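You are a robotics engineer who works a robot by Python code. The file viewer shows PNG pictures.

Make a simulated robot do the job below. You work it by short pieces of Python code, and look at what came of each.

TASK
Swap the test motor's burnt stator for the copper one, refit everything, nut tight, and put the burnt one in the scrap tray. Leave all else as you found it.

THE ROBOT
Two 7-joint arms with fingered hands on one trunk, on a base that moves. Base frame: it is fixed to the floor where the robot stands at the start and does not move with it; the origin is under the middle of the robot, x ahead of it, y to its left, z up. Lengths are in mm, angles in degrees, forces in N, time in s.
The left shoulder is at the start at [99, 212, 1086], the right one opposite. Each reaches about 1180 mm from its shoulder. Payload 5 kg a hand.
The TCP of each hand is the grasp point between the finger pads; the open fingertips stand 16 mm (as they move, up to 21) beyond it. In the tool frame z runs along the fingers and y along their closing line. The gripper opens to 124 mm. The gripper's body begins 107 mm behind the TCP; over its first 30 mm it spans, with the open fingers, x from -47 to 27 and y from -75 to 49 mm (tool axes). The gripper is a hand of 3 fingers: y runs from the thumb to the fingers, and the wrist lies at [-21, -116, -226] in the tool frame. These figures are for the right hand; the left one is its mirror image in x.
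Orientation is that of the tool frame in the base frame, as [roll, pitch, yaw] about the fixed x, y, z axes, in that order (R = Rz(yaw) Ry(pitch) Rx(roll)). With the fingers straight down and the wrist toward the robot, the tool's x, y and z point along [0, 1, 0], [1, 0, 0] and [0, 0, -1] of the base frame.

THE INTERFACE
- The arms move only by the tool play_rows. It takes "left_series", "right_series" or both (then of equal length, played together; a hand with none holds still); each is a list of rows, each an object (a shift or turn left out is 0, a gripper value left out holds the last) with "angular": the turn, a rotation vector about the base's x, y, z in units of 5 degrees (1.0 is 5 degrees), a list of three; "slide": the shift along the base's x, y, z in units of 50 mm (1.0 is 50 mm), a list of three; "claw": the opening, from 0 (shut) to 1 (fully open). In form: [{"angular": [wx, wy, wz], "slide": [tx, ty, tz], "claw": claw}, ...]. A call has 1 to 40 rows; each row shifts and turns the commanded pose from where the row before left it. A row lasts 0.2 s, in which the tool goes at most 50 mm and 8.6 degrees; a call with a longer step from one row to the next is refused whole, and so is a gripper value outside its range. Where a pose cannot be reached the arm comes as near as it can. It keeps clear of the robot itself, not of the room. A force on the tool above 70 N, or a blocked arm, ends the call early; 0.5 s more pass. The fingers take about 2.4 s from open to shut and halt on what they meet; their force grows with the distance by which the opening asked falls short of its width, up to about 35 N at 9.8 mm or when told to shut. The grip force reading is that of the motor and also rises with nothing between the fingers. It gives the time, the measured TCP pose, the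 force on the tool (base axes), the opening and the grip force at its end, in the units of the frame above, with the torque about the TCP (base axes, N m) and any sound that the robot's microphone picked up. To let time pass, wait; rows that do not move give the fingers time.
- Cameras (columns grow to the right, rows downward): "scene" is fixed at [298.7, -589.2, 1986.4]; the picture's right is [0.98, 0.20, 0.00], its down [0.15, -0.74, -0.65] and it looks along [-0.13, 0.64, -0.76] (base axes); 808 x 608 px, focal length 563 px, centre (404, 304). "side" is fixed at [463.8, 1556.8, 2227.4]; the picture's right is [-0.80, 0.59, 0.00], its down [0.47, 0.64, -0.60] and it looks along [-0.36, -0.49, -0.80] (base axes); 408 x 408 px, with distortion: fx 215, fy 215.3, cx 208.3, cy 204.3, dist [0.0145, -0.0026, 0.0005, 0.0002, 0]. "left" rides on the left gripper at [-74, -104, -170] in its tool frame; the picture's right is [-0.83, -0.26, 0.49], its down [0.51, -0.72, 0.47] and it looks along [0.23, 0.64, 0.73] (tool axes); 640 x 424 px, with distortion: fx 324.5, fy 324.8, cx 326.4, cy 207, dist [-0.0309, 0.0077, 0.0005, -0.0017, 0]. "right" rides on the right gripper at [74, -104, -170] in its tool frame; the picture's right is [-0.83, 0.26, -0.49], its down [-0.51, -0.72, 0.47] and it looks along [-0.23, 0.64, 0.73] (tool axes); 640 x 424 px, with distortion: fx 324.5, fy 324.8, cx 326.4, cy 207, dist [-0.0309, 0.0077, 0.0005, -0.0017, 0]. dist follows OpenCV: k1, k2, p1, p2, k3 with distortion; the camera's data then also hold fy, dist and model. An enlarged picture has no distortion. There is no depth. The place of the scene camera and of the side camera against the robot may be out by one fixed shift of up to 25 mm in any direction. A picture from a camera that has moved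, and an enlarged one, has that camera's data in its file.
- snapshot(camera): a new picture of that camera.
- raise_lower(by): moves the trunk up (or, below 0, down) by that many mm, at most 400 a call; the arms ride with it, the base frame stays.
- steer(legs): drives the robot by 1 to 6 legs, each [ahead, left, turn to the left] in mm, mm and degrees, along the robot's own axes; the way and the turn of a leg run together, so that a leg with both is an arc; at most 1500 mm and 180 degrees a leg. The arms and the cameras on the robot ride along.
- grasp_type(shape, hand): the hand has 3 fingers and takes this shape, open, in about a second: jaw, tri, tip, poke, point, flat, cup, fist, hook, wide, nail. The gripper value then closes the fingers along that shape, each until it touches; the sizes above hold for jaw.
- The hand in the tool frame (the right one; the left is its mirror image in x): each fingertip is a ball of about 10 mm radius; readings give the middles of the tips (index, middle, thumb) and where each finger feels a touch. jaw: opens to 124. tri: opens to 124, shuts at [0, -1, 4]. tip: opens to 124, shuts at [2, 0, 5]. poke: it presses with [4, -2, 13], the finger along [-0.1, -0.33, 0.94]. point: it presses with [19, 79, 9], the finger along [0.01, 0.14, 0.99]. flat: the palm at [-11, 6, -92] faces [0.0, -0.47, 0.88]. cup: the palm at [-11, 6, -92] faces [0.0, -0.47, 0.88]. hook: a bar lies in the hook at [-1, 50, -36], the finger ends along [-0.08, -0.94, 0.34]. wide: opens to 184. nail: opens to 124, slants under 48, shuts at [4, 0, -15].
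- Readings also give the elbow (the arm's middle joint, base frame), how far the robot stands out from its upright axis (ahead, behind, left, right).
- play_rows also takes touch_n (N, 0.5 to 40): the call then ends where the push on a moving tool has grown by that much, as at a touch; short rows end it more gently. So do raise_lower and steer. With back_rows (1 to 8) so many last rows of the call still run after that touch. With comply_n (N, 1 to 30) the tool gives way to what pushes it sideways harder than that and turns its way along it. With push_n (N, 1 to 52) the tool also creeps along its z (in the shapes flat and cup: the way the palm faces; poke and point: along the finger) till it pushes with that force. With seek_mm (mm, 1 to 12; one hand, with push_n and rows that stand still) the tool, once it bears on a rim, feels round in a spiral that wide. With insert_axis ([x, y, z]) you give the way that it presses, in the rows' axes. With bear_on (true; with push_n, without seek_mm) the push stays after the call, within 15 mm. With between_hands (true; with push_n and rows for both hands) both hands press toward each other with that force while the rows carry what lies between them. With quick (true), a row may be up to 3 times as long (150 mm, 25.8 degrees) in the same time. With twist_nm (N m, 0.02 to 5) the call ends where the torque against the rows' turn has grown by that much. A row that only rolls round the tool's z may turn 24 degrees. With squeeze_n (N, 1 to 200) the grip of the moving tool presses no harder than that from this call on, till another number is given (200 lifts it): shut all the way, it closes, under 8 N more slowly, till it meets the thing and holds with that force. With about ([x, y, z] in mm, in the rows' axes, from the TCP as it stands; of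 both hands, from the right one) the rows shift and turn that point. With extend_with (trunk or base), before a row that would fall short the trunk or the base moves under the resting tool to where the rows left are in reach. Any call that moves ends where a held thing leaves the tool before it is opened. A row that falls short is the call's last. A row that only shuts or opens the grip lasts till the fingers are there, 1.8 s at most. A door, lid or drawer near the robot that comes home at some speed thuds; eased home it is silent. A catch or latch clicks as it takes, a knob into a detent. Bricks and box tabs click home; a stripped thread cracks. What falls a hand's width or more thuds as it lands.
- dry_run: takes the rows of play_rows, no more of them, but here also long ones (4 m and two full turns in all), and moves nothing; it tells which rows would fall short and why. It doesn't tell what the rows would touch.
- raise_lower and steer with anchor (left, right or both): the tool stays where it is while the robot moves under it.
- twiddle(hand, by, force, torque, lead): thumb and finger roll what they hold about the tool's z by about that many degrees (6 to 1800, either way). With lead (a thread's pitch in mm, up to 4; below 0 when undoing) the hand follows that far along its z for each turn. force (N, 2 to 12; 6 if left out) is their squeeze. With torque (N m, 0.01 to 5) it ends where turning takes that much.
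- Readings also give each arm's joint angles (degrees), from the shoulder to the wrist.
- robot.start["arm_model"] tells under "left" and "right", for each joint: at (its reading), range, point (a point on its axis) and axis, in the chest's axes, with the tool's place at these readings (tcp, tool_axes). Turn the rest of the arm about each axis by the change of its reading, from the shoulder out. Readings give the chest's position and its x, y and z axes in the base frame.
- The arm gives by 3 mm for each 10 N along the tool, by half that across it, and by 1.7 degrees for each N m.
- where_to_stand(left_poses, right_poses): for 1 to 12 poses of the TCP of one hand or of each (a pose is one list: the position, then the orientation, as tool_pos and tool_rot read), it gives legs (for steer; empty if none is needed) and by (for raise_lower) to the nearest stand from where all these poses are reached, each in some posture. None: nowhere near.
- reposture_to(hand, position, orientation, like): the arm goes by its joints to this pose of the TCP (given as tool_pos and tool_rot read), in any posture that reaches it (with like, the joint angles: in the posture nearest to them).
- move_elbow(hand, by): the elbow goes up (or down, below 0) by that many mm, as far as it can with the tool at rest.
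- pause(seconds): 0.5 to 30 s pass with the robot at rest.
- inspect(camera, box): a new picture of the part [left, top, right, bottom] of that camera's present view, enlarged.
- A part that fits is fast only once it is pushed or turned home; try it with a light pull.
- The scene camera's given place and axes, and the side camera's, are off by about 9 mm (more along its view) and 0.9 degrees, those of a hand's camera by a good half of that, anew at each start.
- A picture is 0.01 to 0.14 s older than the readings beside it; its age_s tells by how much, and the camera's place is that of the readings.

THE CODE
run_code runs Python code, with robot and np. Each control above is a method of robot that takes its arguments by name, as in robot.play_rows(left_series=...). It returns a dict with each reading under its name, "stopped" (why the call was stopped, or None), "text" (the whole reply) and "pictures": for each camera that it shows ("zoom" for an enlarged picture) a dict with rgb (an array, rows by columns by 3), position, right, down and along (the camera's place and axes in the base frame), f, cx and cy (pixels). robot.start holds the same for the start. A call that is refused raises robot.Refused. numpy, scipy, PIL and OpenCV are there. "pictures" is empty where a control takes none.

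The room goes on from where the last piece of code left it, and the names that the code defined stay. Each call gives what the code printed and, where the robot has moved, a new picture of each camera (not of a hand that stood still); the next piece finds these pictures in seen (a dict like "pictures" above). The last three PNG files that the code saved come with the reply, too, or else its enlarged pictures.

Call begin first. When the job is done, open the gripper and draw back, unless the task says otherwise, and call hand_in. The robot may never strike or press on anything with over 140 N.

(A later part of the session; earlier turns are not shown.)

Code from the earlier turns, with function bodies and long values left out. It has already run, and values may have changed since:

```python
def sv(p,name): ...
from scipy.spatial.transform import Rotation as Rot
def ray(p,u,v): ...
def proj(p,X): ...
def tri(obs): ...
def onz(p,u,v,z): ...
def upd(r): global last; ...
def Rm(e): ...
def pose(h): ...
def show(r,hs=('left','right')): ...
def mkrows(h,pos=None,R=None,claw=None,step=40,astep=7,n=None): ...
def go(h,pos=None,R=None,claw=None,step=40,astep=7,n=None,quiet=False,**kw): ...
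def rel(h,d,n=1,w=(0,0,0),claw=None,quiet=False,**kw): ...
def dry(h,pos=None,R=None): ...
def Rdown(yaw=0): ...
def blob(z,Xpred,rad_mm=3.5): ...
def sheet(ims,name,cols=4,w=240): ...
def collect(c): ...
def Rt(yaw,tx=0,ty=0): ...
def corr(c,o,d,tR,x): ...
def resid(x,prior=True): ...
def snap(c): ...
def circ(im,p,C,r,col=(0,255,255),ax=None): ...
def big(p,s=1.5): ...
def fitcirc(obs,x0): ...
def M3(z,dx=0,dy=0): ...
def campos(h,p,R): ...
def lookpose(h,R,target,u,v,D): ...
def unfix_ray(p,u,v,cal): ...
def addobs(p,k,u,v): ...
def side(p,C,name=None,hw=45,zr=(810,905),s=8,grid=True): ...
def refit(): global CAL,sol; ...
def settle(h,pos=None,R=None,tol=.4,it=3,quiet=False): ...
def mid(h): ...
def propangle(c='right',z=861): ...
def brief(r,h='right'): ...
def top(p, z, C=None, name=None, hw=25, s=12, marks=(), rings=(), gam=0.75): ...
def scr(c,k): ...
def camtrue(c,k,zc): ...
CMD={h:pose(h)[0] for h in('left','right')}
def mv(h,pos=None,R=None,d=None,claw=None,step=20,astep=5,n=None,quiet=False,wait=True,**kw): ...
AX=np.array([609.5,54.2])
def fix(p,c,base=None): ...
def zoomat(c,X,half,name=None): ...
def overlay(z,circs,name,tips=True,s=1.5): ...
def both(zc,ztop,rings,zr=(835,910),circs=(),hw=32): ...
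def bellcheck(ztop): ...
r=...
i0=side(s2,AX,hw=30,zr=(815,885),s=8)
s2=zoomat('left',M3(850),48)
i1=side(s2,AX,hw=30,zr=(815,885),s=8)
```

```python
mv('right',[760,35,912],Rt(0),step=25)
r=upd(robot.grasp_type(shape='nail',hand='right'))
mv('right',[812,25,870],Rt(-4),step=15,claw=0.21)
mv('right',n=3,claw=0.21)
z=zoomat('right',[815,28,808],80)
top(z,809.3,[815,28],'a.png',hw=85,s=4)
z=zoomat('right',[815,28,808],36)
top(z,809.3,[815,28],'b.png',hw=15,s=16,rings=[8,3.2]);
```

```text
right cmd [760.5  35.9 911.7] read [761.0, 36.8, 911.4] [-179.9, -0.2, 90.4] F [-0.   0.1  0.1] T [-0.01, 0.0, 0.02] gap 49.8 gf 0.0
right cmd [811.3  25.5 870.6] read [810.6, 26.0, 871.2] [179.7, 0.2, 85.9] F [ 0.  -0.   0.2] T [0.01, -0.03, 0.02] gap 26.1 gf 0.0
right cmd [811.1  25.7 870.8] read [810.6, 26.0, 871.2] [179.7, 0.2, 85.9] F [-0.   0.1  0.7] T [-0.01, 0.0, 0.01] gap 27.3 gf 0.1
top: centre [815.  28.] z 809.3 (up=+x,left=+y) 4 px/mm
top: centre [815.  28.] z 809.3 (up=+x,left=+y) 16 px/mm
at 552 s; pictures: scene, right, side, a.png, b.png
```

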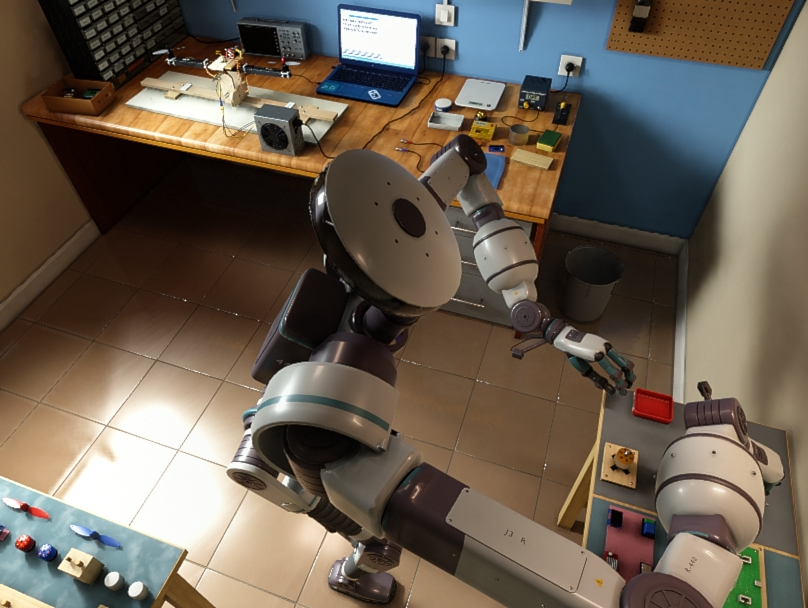

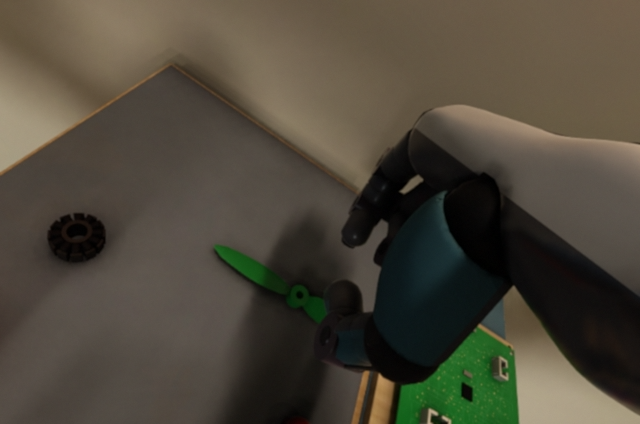

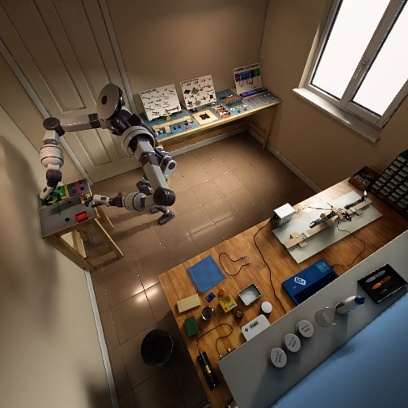

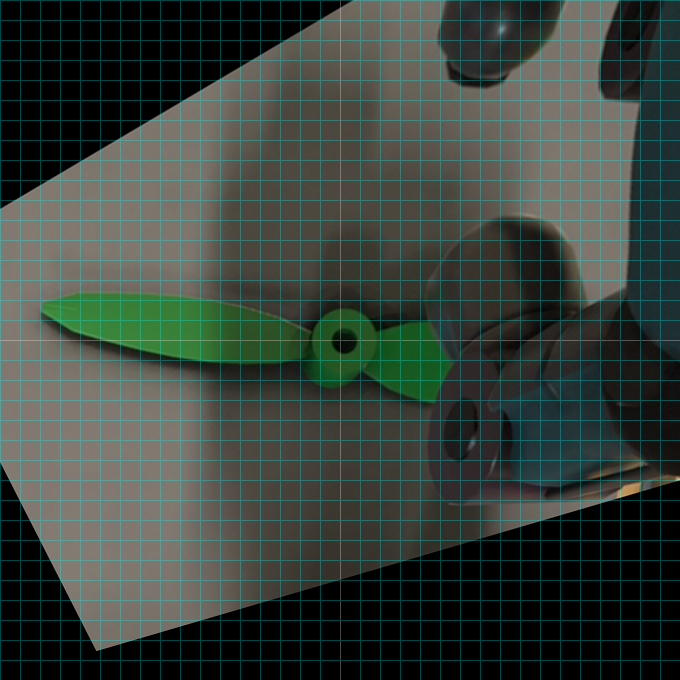

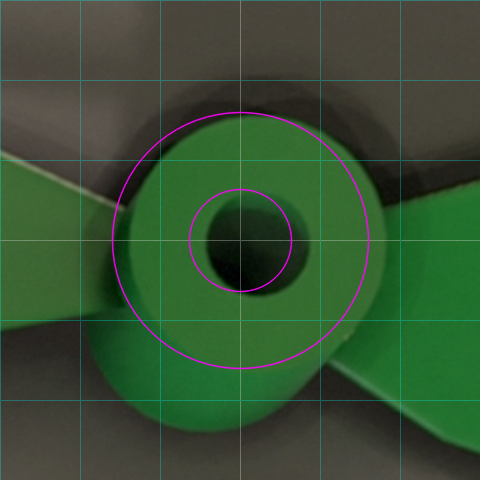

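```python
PH=np.array([814.75,26.9]);R=Rt(-5);NAIL=np.array([3.9,-.8,0])
mv('right',np.r_[PH,825]-R.apply(NAIL),R,step=12,claw=0.19)
mv('right',np.r_[PH,806]-R.apply(NAIL),step=5)
z=zoomat('right',np.r_[PH,809],40);top(z,809.3,z['tp']+z['tR'].apply(NAIL),'a.png',hw=20,s=12,rings=[8,3.2])
```

```text
right cmd [815.1  22.5 824.9] read [814.6, 21.1, 824.6] [179.9, -0.1, 84.8] F [ 0.2 -0.1  0. ] T [0.0, 0.02, 0.0] gap 23.4 gf 0.0
right cmd [815.1  22.7 806.2] read [814.6, 21.9, 807.1] [179.9, -0.1, 84.8] F [ 0.1  0.1 -0.1] T [0.03, -0.03, -0.02] gap 23.4 gf 0.0
top: centre [814.45  26.36] z 809.3 (up=+x,left=+y) 12 px/mm
at 556 s; pictures: scene, right, side, a.png
```

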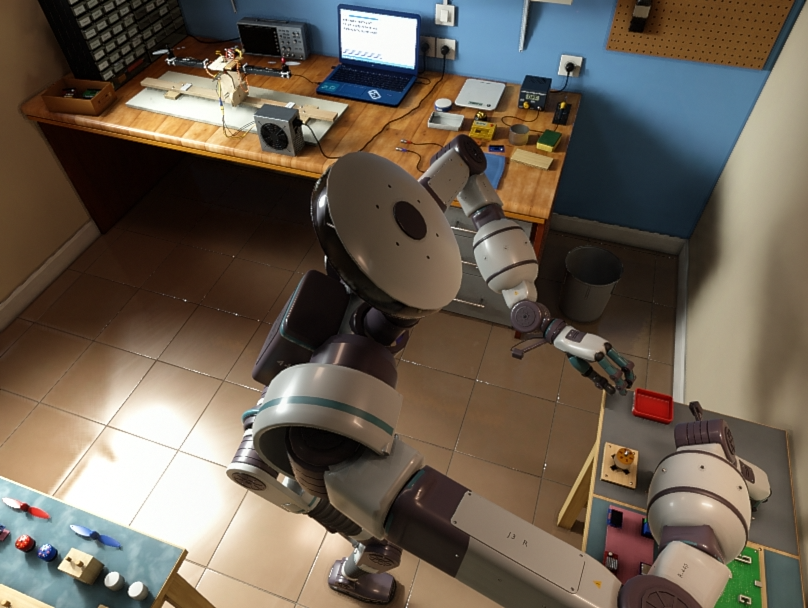

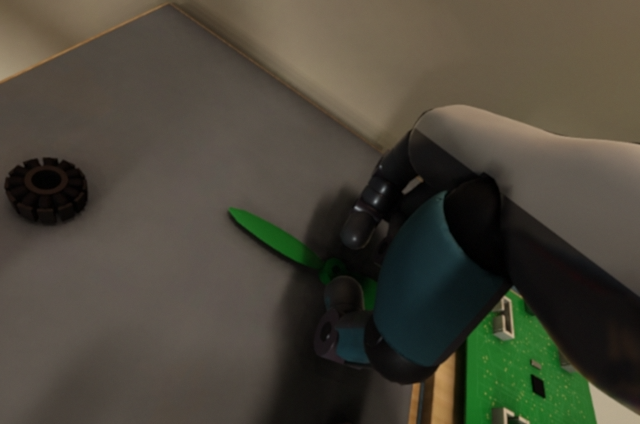

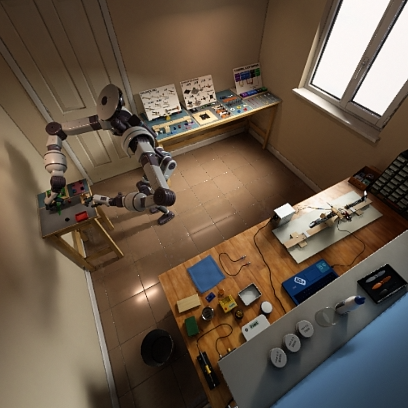

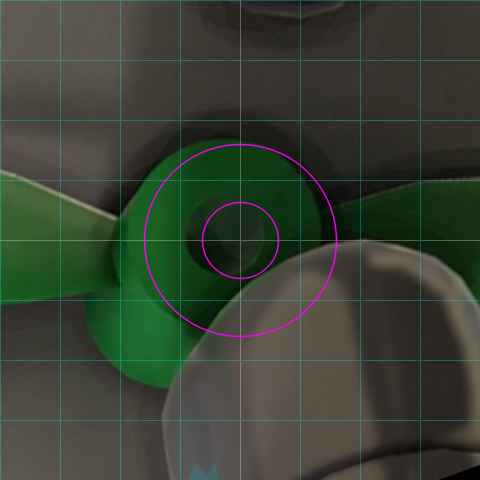

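```python
mv('right',d=[.2,.9,-6],n=4,touch_n=2)
mv('right',d=[0,0,-8],n=12,touch_n=1.5)
mv('right',n=9,claw=0.0,squeeze_n=7)
z=zoomat('right',np.r_[PH,809],40);overlay(z,[],'a.png',tips=False)
```

```text
right cmd [815.4  23.5 800.2] read [815.9, 23.1, 799.8] [179.9, -0.1, 84.8] F [ 0.1 -0.6 -0. ] T [-0.03, -0.01, 0.0] gap 23.4 gf 0.1
right cmd [816.1  22.1 795.5] read [816.1, 22.1, 795.5] [179.8, -0.2, 84.8] F [-0.3  0.1  1.1] T [0.03, -0.02, 0.02] gap 23.1 gf 0.2
   STOP stopped in row 9 (right hand): the force on the tool changed by as much as was asked; the commanded pose now lies on the row's line, as far along as the tool got
    tips [[4.9, 22.6, -14.1], [-13.6, -3.3, -56.7], [2.7, -22.8, -17.1]] touch [[10.1, 15.9, -3.8], None, None]
right cmd [816.1  22.1 795.4] read [816.1, 22.1, 795.3] [179.9, -0.1, 84.8] F [-0.2  0.2  1.4] T [0.04, 0.02, 0.0] gap 9.1 gf 7.0
    tips [[6.5, 12.1, -15.1], [-12.9, -2.9, -70.0], [3.8, -17.0, -17.2]] touch [[4.9, 5.7, -13.9], None, [4.5, -9.7, -13.7]]
at 563 s; pictures: scene, right, side, a.png
```

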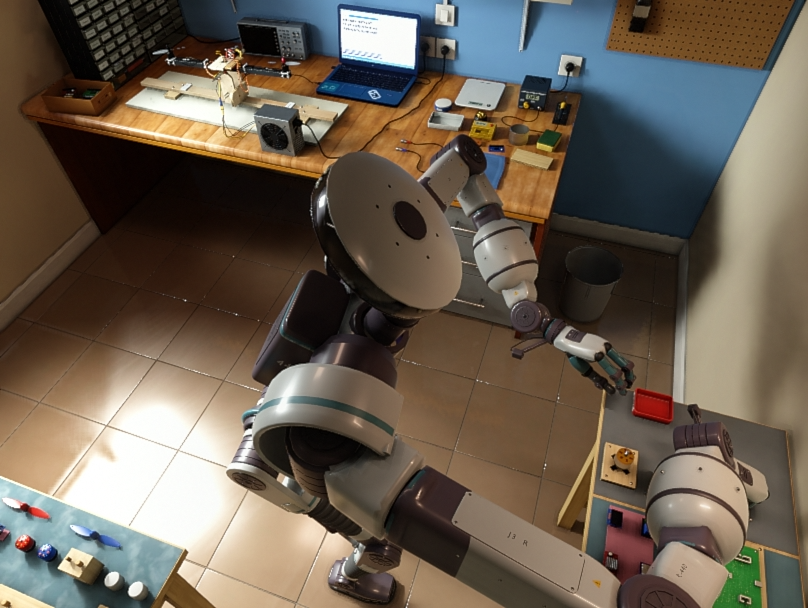

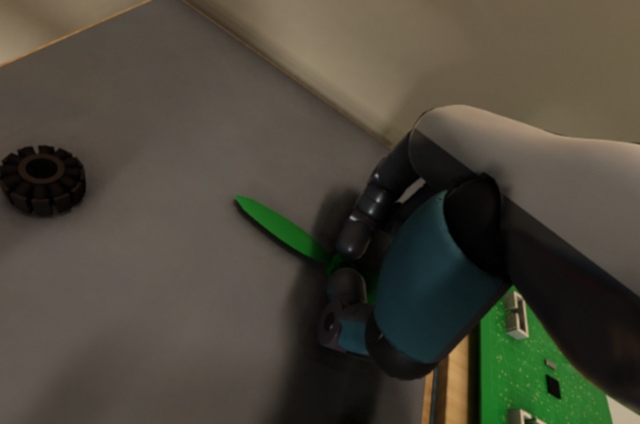

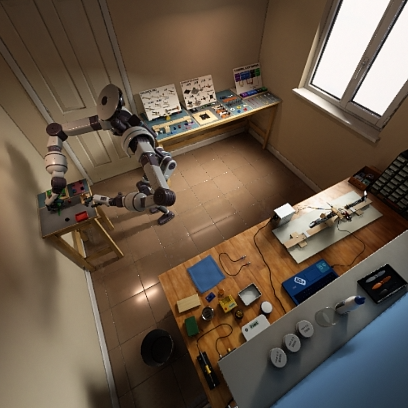

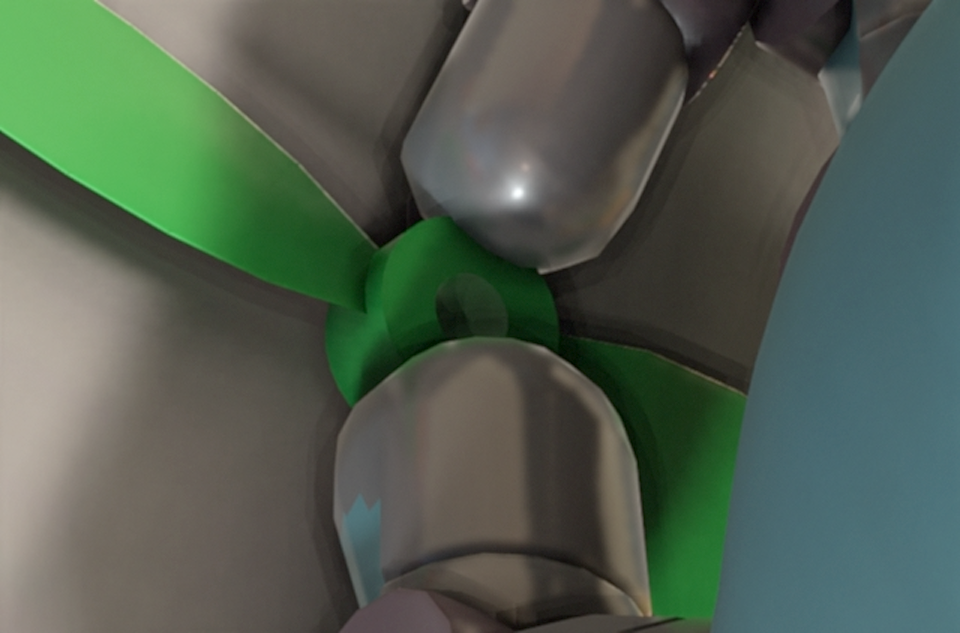

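```python
mv('right',d=[0,0,16],n=4)
mv('right',d=[0,0,85],step=12)
R=pose('right')[1];HUB=np.array([4.4,-2.0,0])
mv('right',M3(896)-R.apply(HUB),step=15)
mv('right',M3(880)-R.apply(HUB),step=5)
mv('right',M3(873)-R.apply(HUB),step=3,touch_n=2)
def propcheck(ztop):
    s2=zoomat('left',M3(875),36);side(s2,AX,'a.png',hw=25,zr=(850,895),s=14)
    z=zoomat('right',M3(ztop-12),40)
    sheet([top(z,ztop,AX,rings=[3.2,8],hw=20,s=12,gam=.55),top(z,856.2,AX,rings=[2.9,17.75],hw=20,s=12,gam=.6)],'b.png',2,480)
    print('ztop',ztop,'screw',scr('right',1))
    return z
z=propcheck(CMD['right'][2]+14)
s2=zoomat('left',M3(875),80);side(s2,AX,'c.png',hw=75,zr=(850,910),s=6.5);
```

```text
right cmd [816.2  22.  811.3] read [816.3, 21.7, 811.0] [179.9, -0.1, 84.8] F [-0.1  0.1 -0.1] T [-0.03, -0.01, -0.01] gap 7.8 gf 6.9
    tips [[6.2, 11.7, -14.4], [-12.9, -2.9, -70.0], [3.8, -17.0, -17.2]] touch [[5.8, 5.1, -6.9], None, [5.6, -9.5, -7.8]]
right cmd [815.6  23.2 895.3] read [815.0, 24.4, 894.4] [179.9, -0.1, 84.8] F [-0.3 -0.1 -0.2] T [0.0, -0.01, 0.01] gap 7.8 gf 7.2
    tips [[6.2, 11.7, -14.4], [-12.9, -2.9, -70.0], [3.8, -17.0, -17.2]] touch [[6.1, 5.3, -7.5], None, [6.2, -11.0, -8.3]]
right cmd [611.4  49.2 895.7] read [611.7, 48.7, 895.5] [179.9, -0.2, 84.8] F [ 0.3  0.3 -0.1] T [0.0, -0.03, 0.0] gap 7.8 gf 6.8
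    tips [[6.2, 11.7, -14.4], [-12.6, -3.0, -71.3], [3.8, -17.0, -17.2]] touch [[5.8, 5.6, -6.8], None, [6.0, -9.5, -8.1]]
right cmd [611.2  50.1 880. ] read [611.3, 51.1, 879.9] [179.9, -0.1, 84.8] F [ 0.3 -0.1  0.2] T [0.02, 0.01, 0.0] gap 7.8 gf 7.1
    tips [[6.2, 11.7, -14.4], [-12.6, -3.0, -71.3], [3.8, -17.0, -17.2]] touch [[6.0, 4.5, -6.9], None, [5.7, -9.8, -8.7]]
right cmd [610.8  49.5 872.9] read [610.1, 48.9, 872.6] [179.9, -0.1, 84.8] F [ 0.2 -0.2  0.1] T [0.0, 0.02, -0.03] gap 7.8 gf 6.9
    tips [[6.2, 11.7, -14.4], [-12.6, -3.0, -71.3], [3.8, -17.0, -17.2]] touch [[6.0, 5.0, -6.8], None, [6.3, -10.0, -7.9]]
side: right dir [-0.63 -0.78] cam [380.15 238.93 889.67]
ztop 886.896858404954 screw [0.64 0.84]
side: right dir [-0.63 -0.78] cam [380.15 238.93 889.67]
at 575 s; pictures: scene, right, side, a.png, b.png, c.png
```

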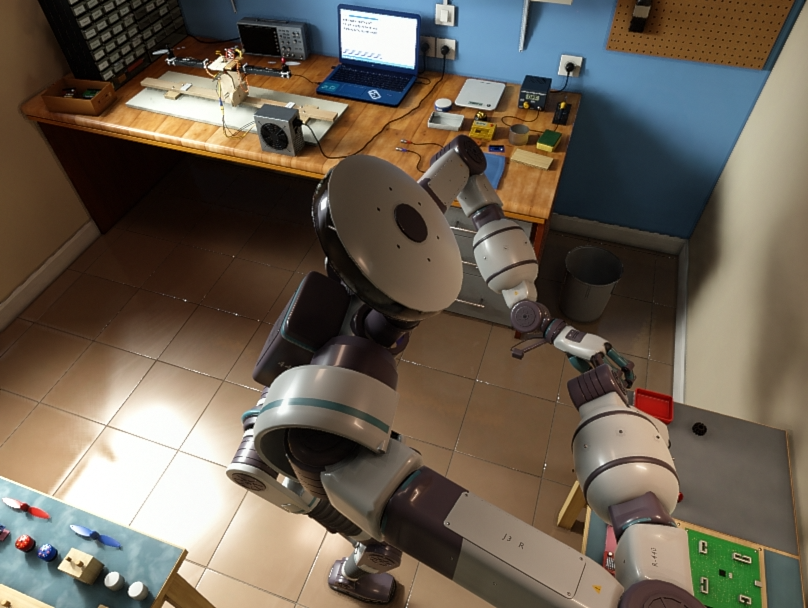

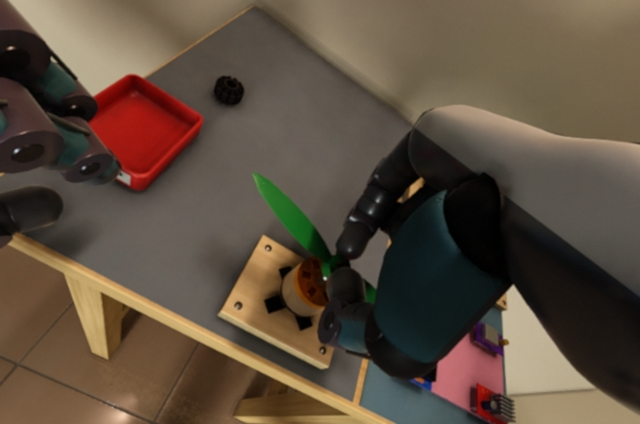

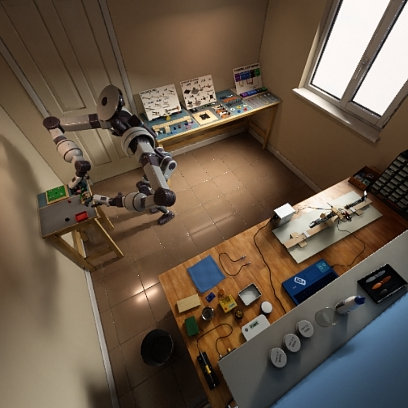

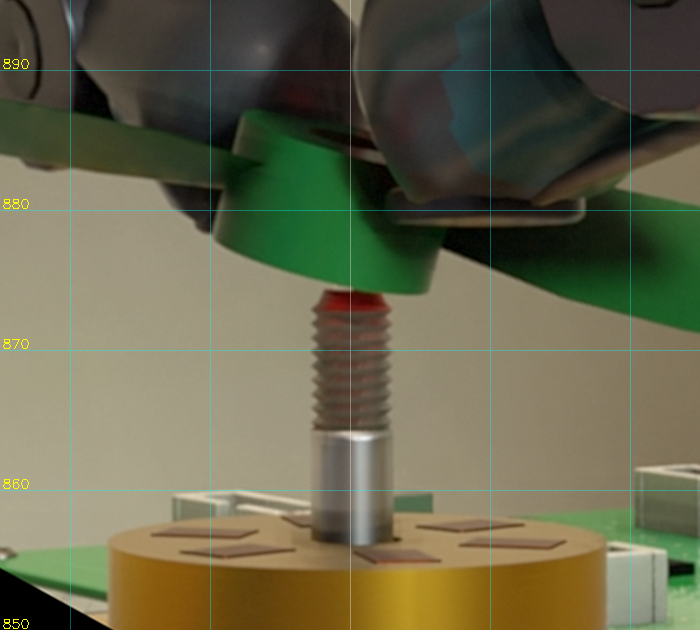

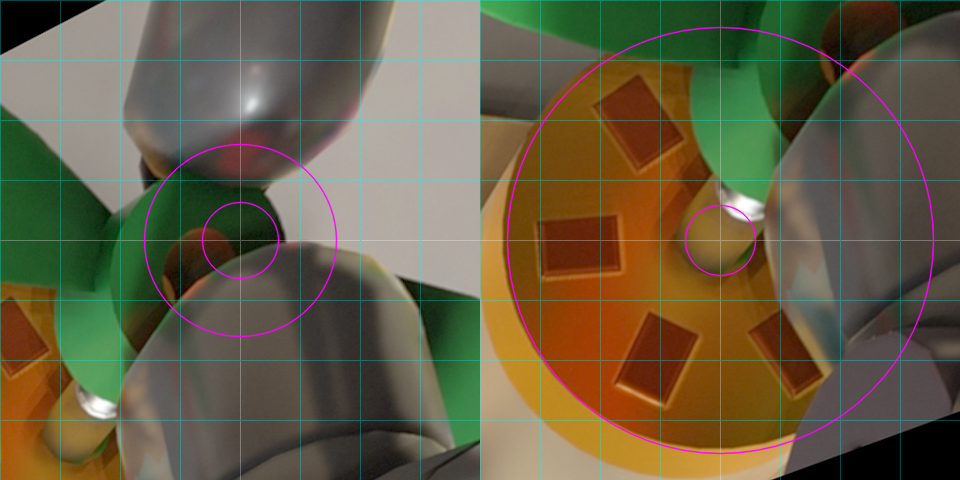

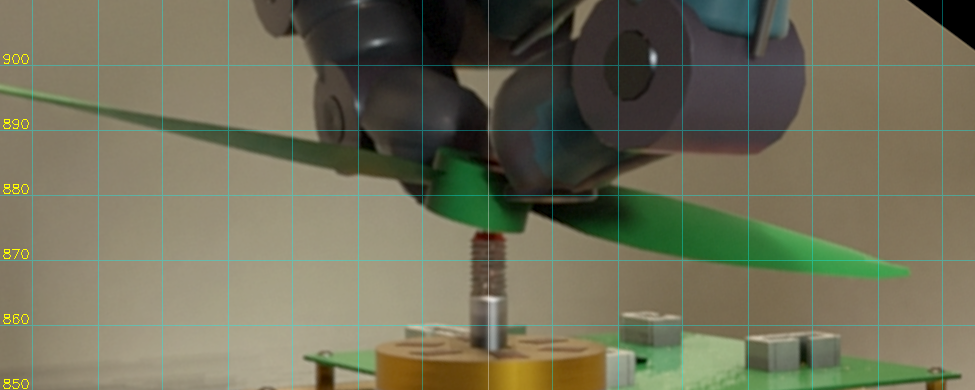

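```python
mv('right',d=[0,0,9],n=4)
hubw=np.array([AX[0]+1,AX[1]+1,CMD['right'][2]+8])
w=np.degrees(np.array([-0.124,0.224,0]))*0.97
Rn=Rot.from_rotvec(w,degrees=True)*pose('right')[1]
tgt=hubw+Rot.from_rotvec(w,degrees=True).apply(CMD['right']-hubw)
print(dry('right',tgt,Rn).split('\n')[0])
mv('right',tgt,Rn,astep=1.5)
s2=zoomat('left',M3(880),36);side(s2,AX,'a.png',hw=25,zr=(860,905),s=14)
z=zoomat('right',M3(885),40);overlay(z,[],'b.png',tips=False)
s3=zoomat('left',M3(880),85);side(s3,AX,'c.png',hw=85,zr=(860,920),s=6);
```

```text
right cmd [611.1  49.7 882. ] read [612.2, 50.6, 882.5] [179.9, -0.1, 84.8] F [-0.4  0.1 -0. ] T [-0.01, 0.04, -0.01] gap 7.0 gf 7.1
    tips [[6.2, 11.7, -14.4], [-12.6, -3.0, -71.3], [2.0, -16.5, -16.9]] touch [[6.2, 4.8, -7.1], None, [6.8, -9.8, -6.9]]
every row is in reach
right cmd [609.3  48.8 883. ] read [608.8, 49.2, 884.0] [-167.9, 8.1, 85.7] F [ 0.5 -0.  -0.4] T [-0.01, 0.01, 0.03] gap 7.0 gf 6.8
    tips [[6.2, 11.7, -14.4], [-12.6, -3.0, -71.3], [2.4, -16.4, -16.9]] touch [[5.8, 5.4, -7.2], None, [5.0, -10.6, -6.8]]
side: right dir [-0.63 -0.78] cam [380.15 238.93 889.67]
side: right dir [-0.63 -0.78] cam [380.15 238.93 889.67]
at 579 s; pictures: scene, right, side, a.png, b.png, c.png
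```

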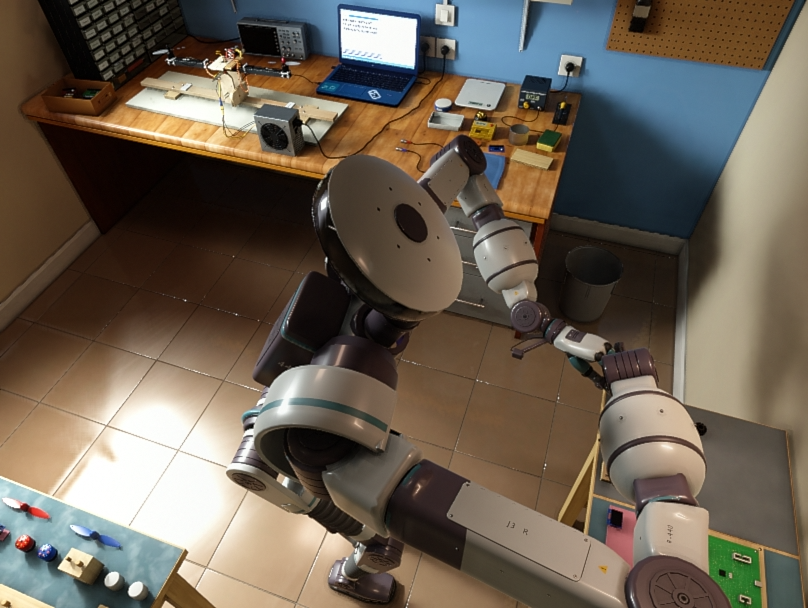

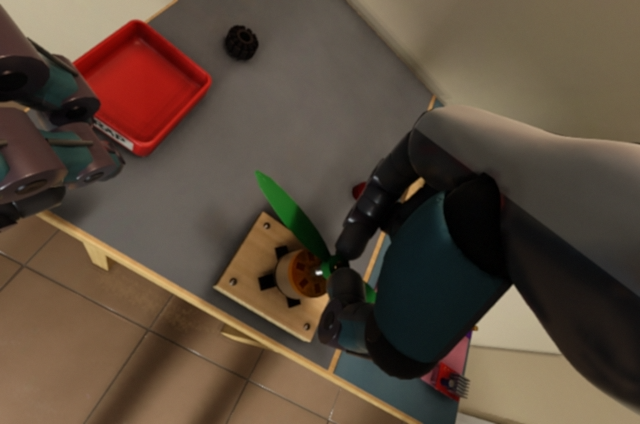

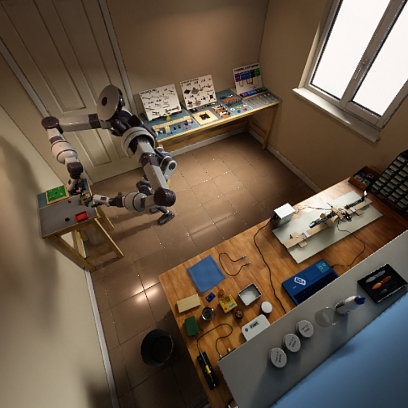

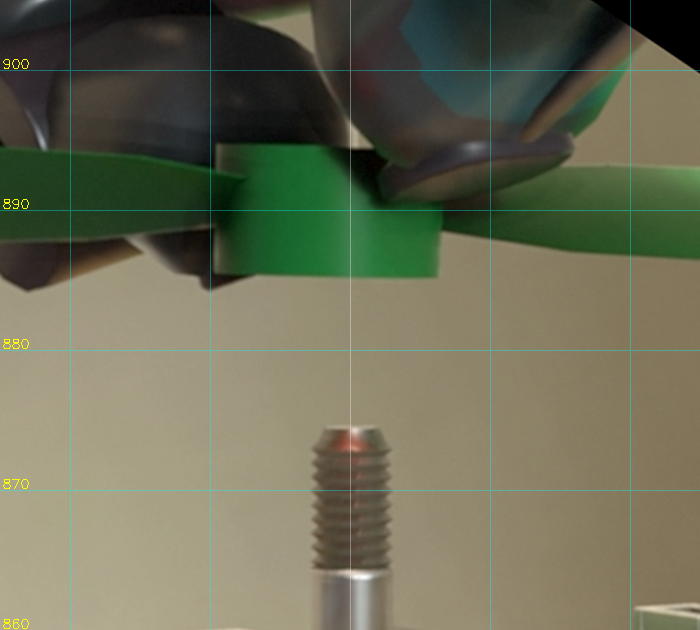

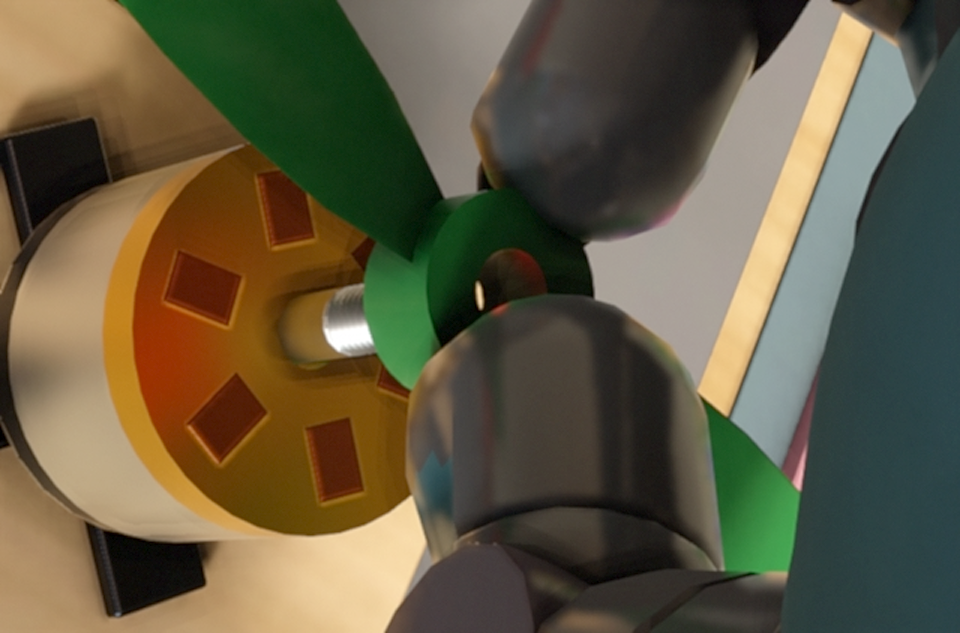

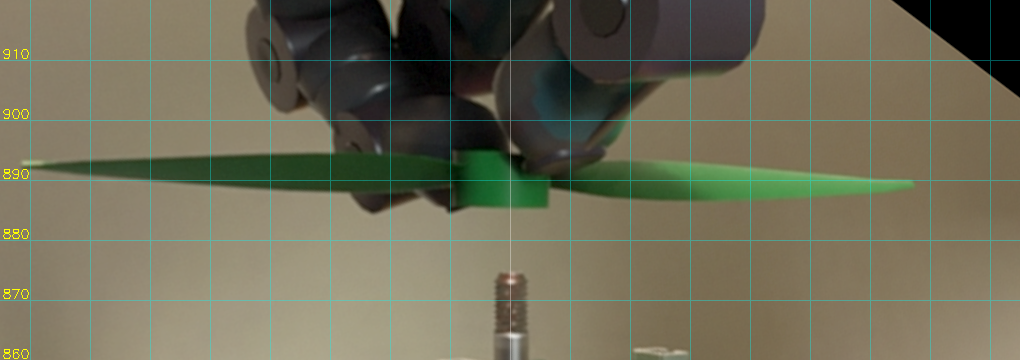

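```python
mv('right',d=[-1.0,-1.3,-7.5],n=4)
z=propcheck(887.2);print(z['position'])
```

```text
right cmd [608.4  47.6 875.5] read [608.7, 47.9, 875.5] [-167.9, 8.1, 85.7] F [-0.3  0.2 -0.3] T [0.0, 0.01, 0.0] gap 7.0 gf 6.6
    tips [[6.2, 11.7, -14.4], [-12.6, -3.0, -71.3], [2.4, -16.4, -16.9]] touch [[5.4, 4.9, -6.9], None, [4.9, -10.3, -7.2]]
side: right dir [-0.63 -0.78] cam [380.15 238.93 889.67]
ztop 887.2 screw [0.9  0.55]
[ 547.88  155.5  1051.06]
at 581 s; pictures: scene, right, side, a.png, b.png
```

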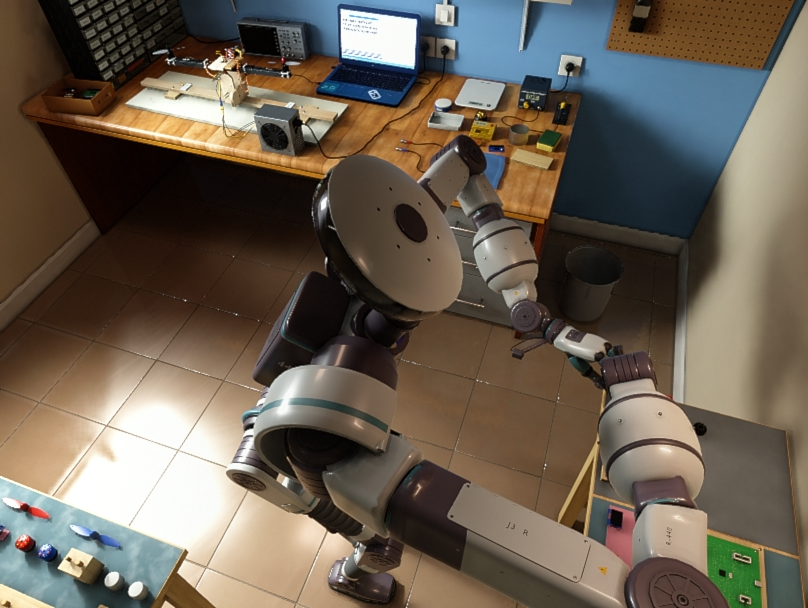

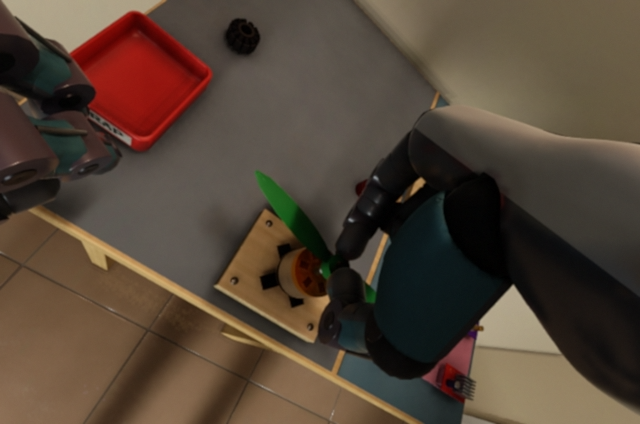

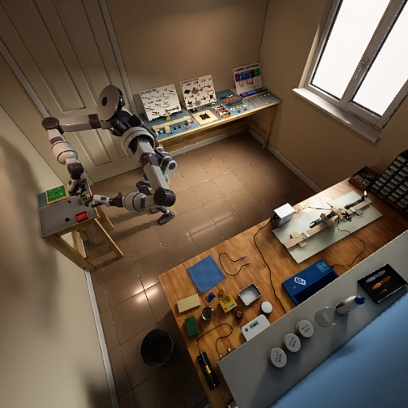

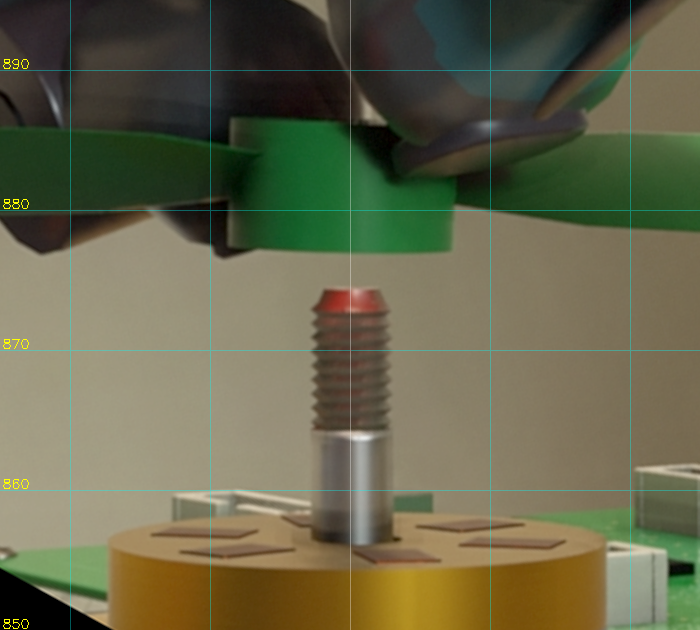

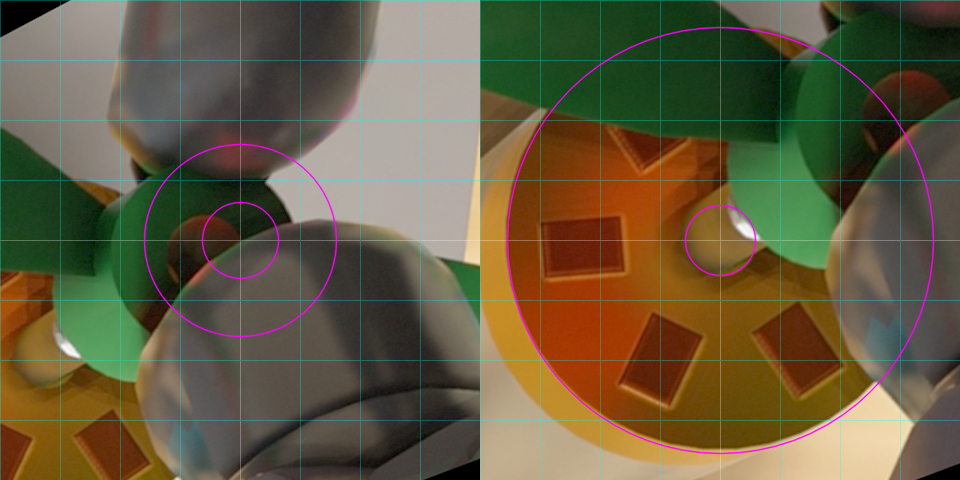

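```python
mv('right',d=[1.0,-1.9,-1.2],n=2)
z=propcheck(885.3)
```

```text
right cmd [609.3  45.6 874.3] read [608.5, 45.1, 874.4] [-167.9, 8.1, 85.7] F [-0.1  0.3 -0.2] T [0.0, -0.03, 0.0] gap 7.0 gf 7.1
    tips [[6.2, 11.7, -14.4], [-12.6, -3.0, -71.3], [2.4, -16.4, -16.9]] touch [[5.4, 4.6, -7.2], None, [4.2, -10.1, -7.3]]
side: right dir [-0.63 -0.78] cam [380.15 238.93 889.67]
ztop 885.3 screw [0.68 1.23]
at 582 s; pictures: scene, right, side, a.png, b.png
```

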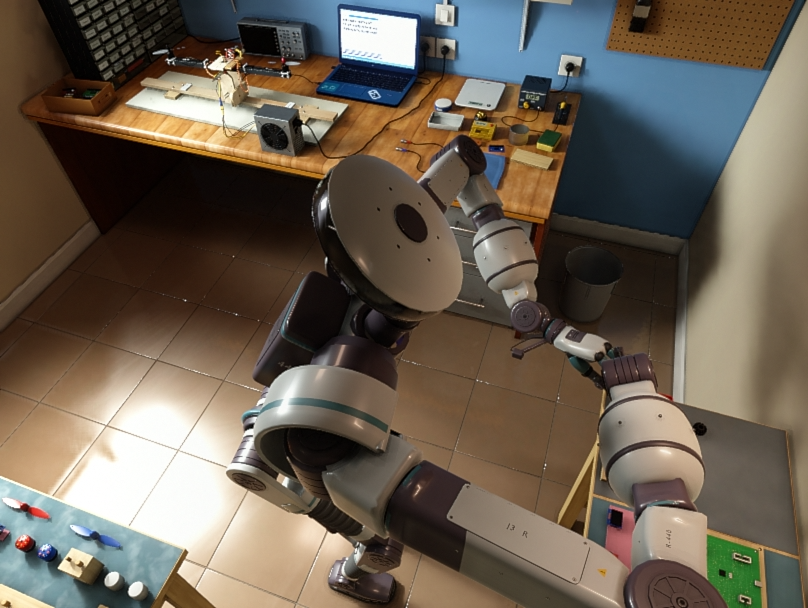

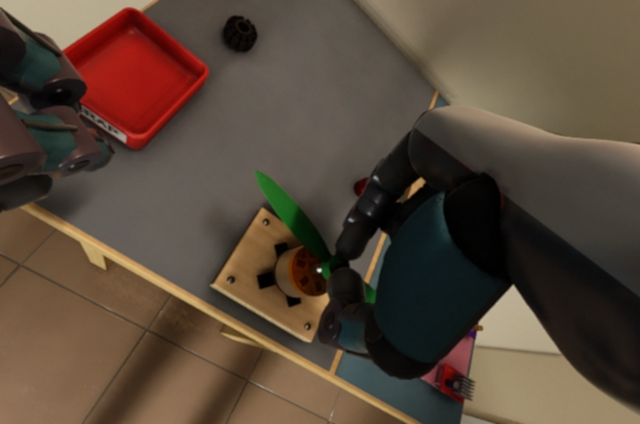

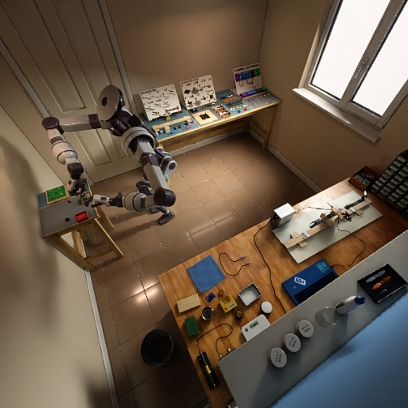

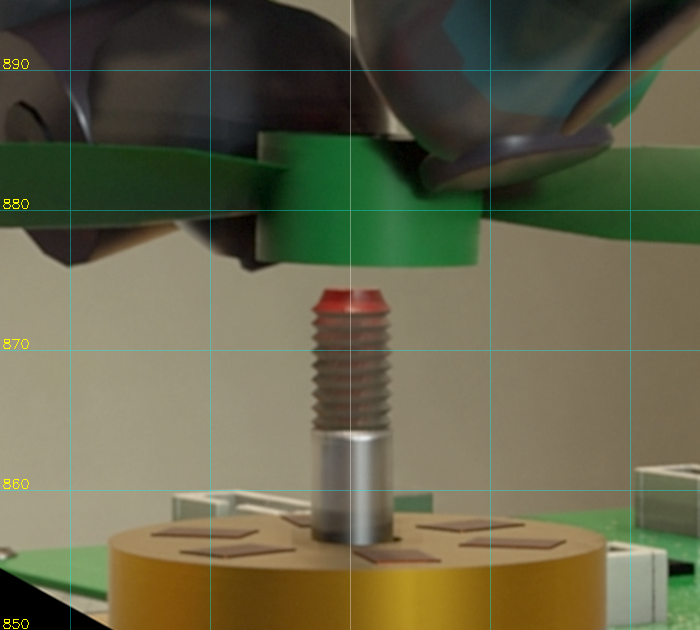

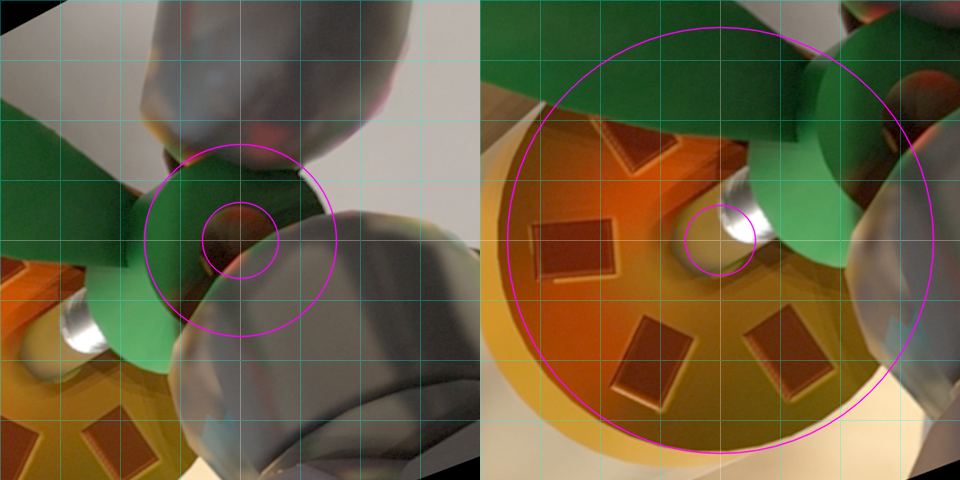

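```python
r=mv('right',d=[.35,.55,-5.5],n=10,touch_n=1.8)
z=propcheck(CMD['right'][2]+11.2)
```

```text
right cmd [609.2  47.1 871.7] read [609.2, 47.1, 871.7] [-167.9, 8.1, 85.7] F [ 0.2 -0.4  0.6] T [0.01, -0.03, 0.01] gap 7.0 gf 6.9
   STOP stopped in row 6 (right hand): the force on the tool changed by as much as was asked; the commanded pose now lies on the row's line, as far along as the tool got
    tips [[6.2, 11.7, -14.4], [-12.6, -3.0, -71.3], [2.4, -16.4, -16.9]] touch [[5.3, 4.0, -6.9], None, [4.7, -9.8, -6.8]]
side: right dir [-0.63 -0.78] cam [380.15 238.89 889.67]
ztop 882.9000000000001 screw [1.03 1.41]
at 584 s; pictures: scene, side, a.png, b.png
```

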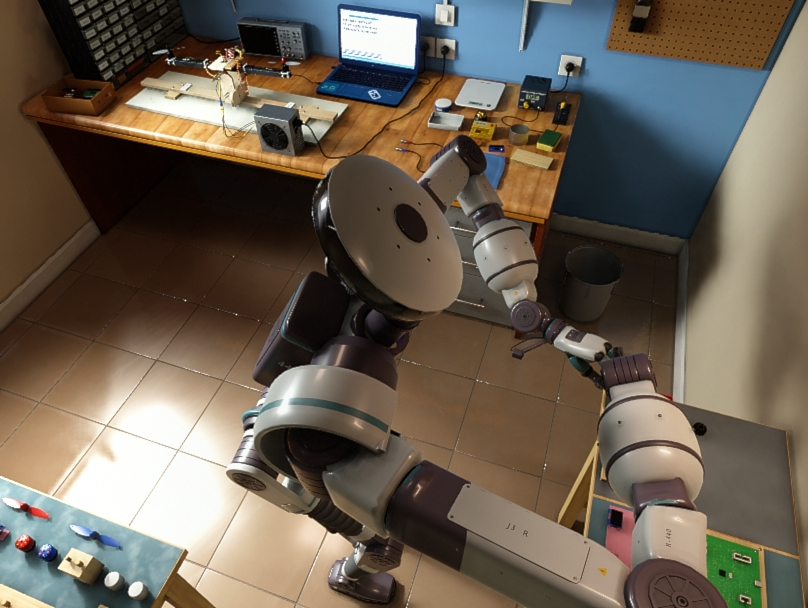

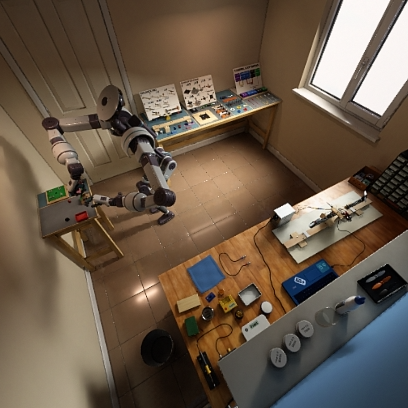

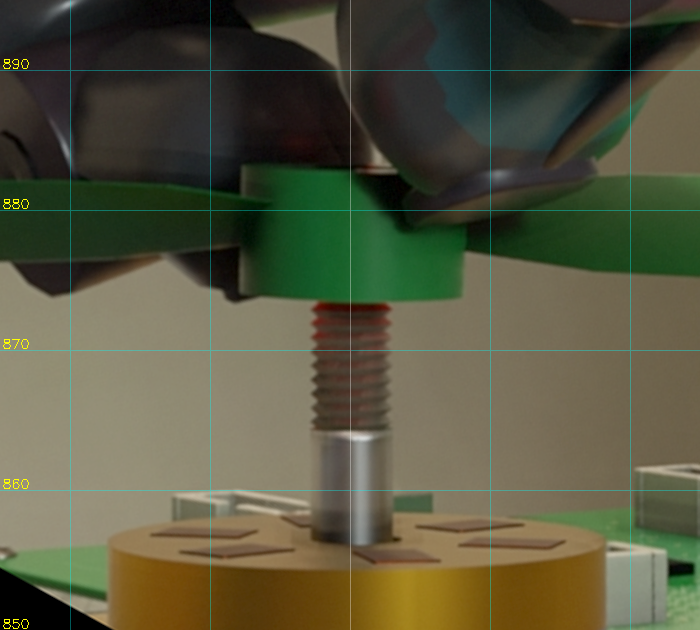

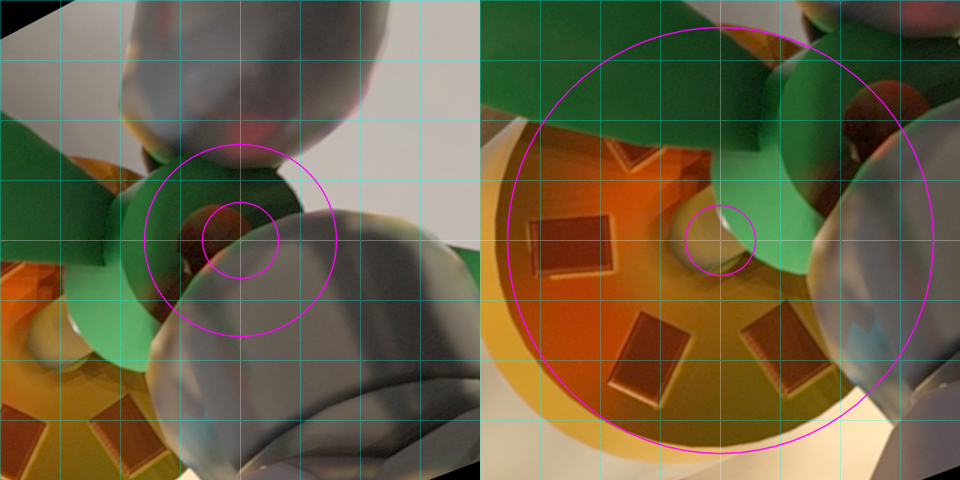

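```python
r=mv('right',d=[.6,-.55,-0.6],n=2)
r=mv('right',d=[0,0,-4],n=8,touch_n=3)
z=propcheck(CMD['right'][2]+11.2)
```

```text
right cmd [608.6  45.2 871.8] read [607.3, 43.9, 872.4] [-167.9, 8.1, 85.6] F [-0.2 -0.1  0.9] T [0.04, -0.01, 0.03] gap 7.0 gf 7.6
    tips [[6.2, 11.7, -14.4], [-12.6, -3.0, -71.3], [2.4, -16.4, -16.9]] touch [[5.4, 5.4, -6.2], None, [5.3, -10.8, -7.2]]
right cmd [608.8  45.2 867.8] read [609.4, 45.1, 868.0] [-167.9, 8.1, 85.6] F [ 1.1 -0.   0.3] T [0.04, -0.02, 0.0] gap 6.9 gf 7.3
    tips [[6.2, 11.7, -14.4], [-12.6, -3.0, -71.3], [4.0, -16.7, -16.9]] touch [[6.2, 4.9, -6.6], None, [4.6, -10.0, -6.5]]
side: right dir [-0.63 -0.78] cam [380.15 238.93 889.67]
ztop 879.0333333333334 screw [0.96 0.58]
at 588 s; pictures: scene, right, side, a.png, b.png
```

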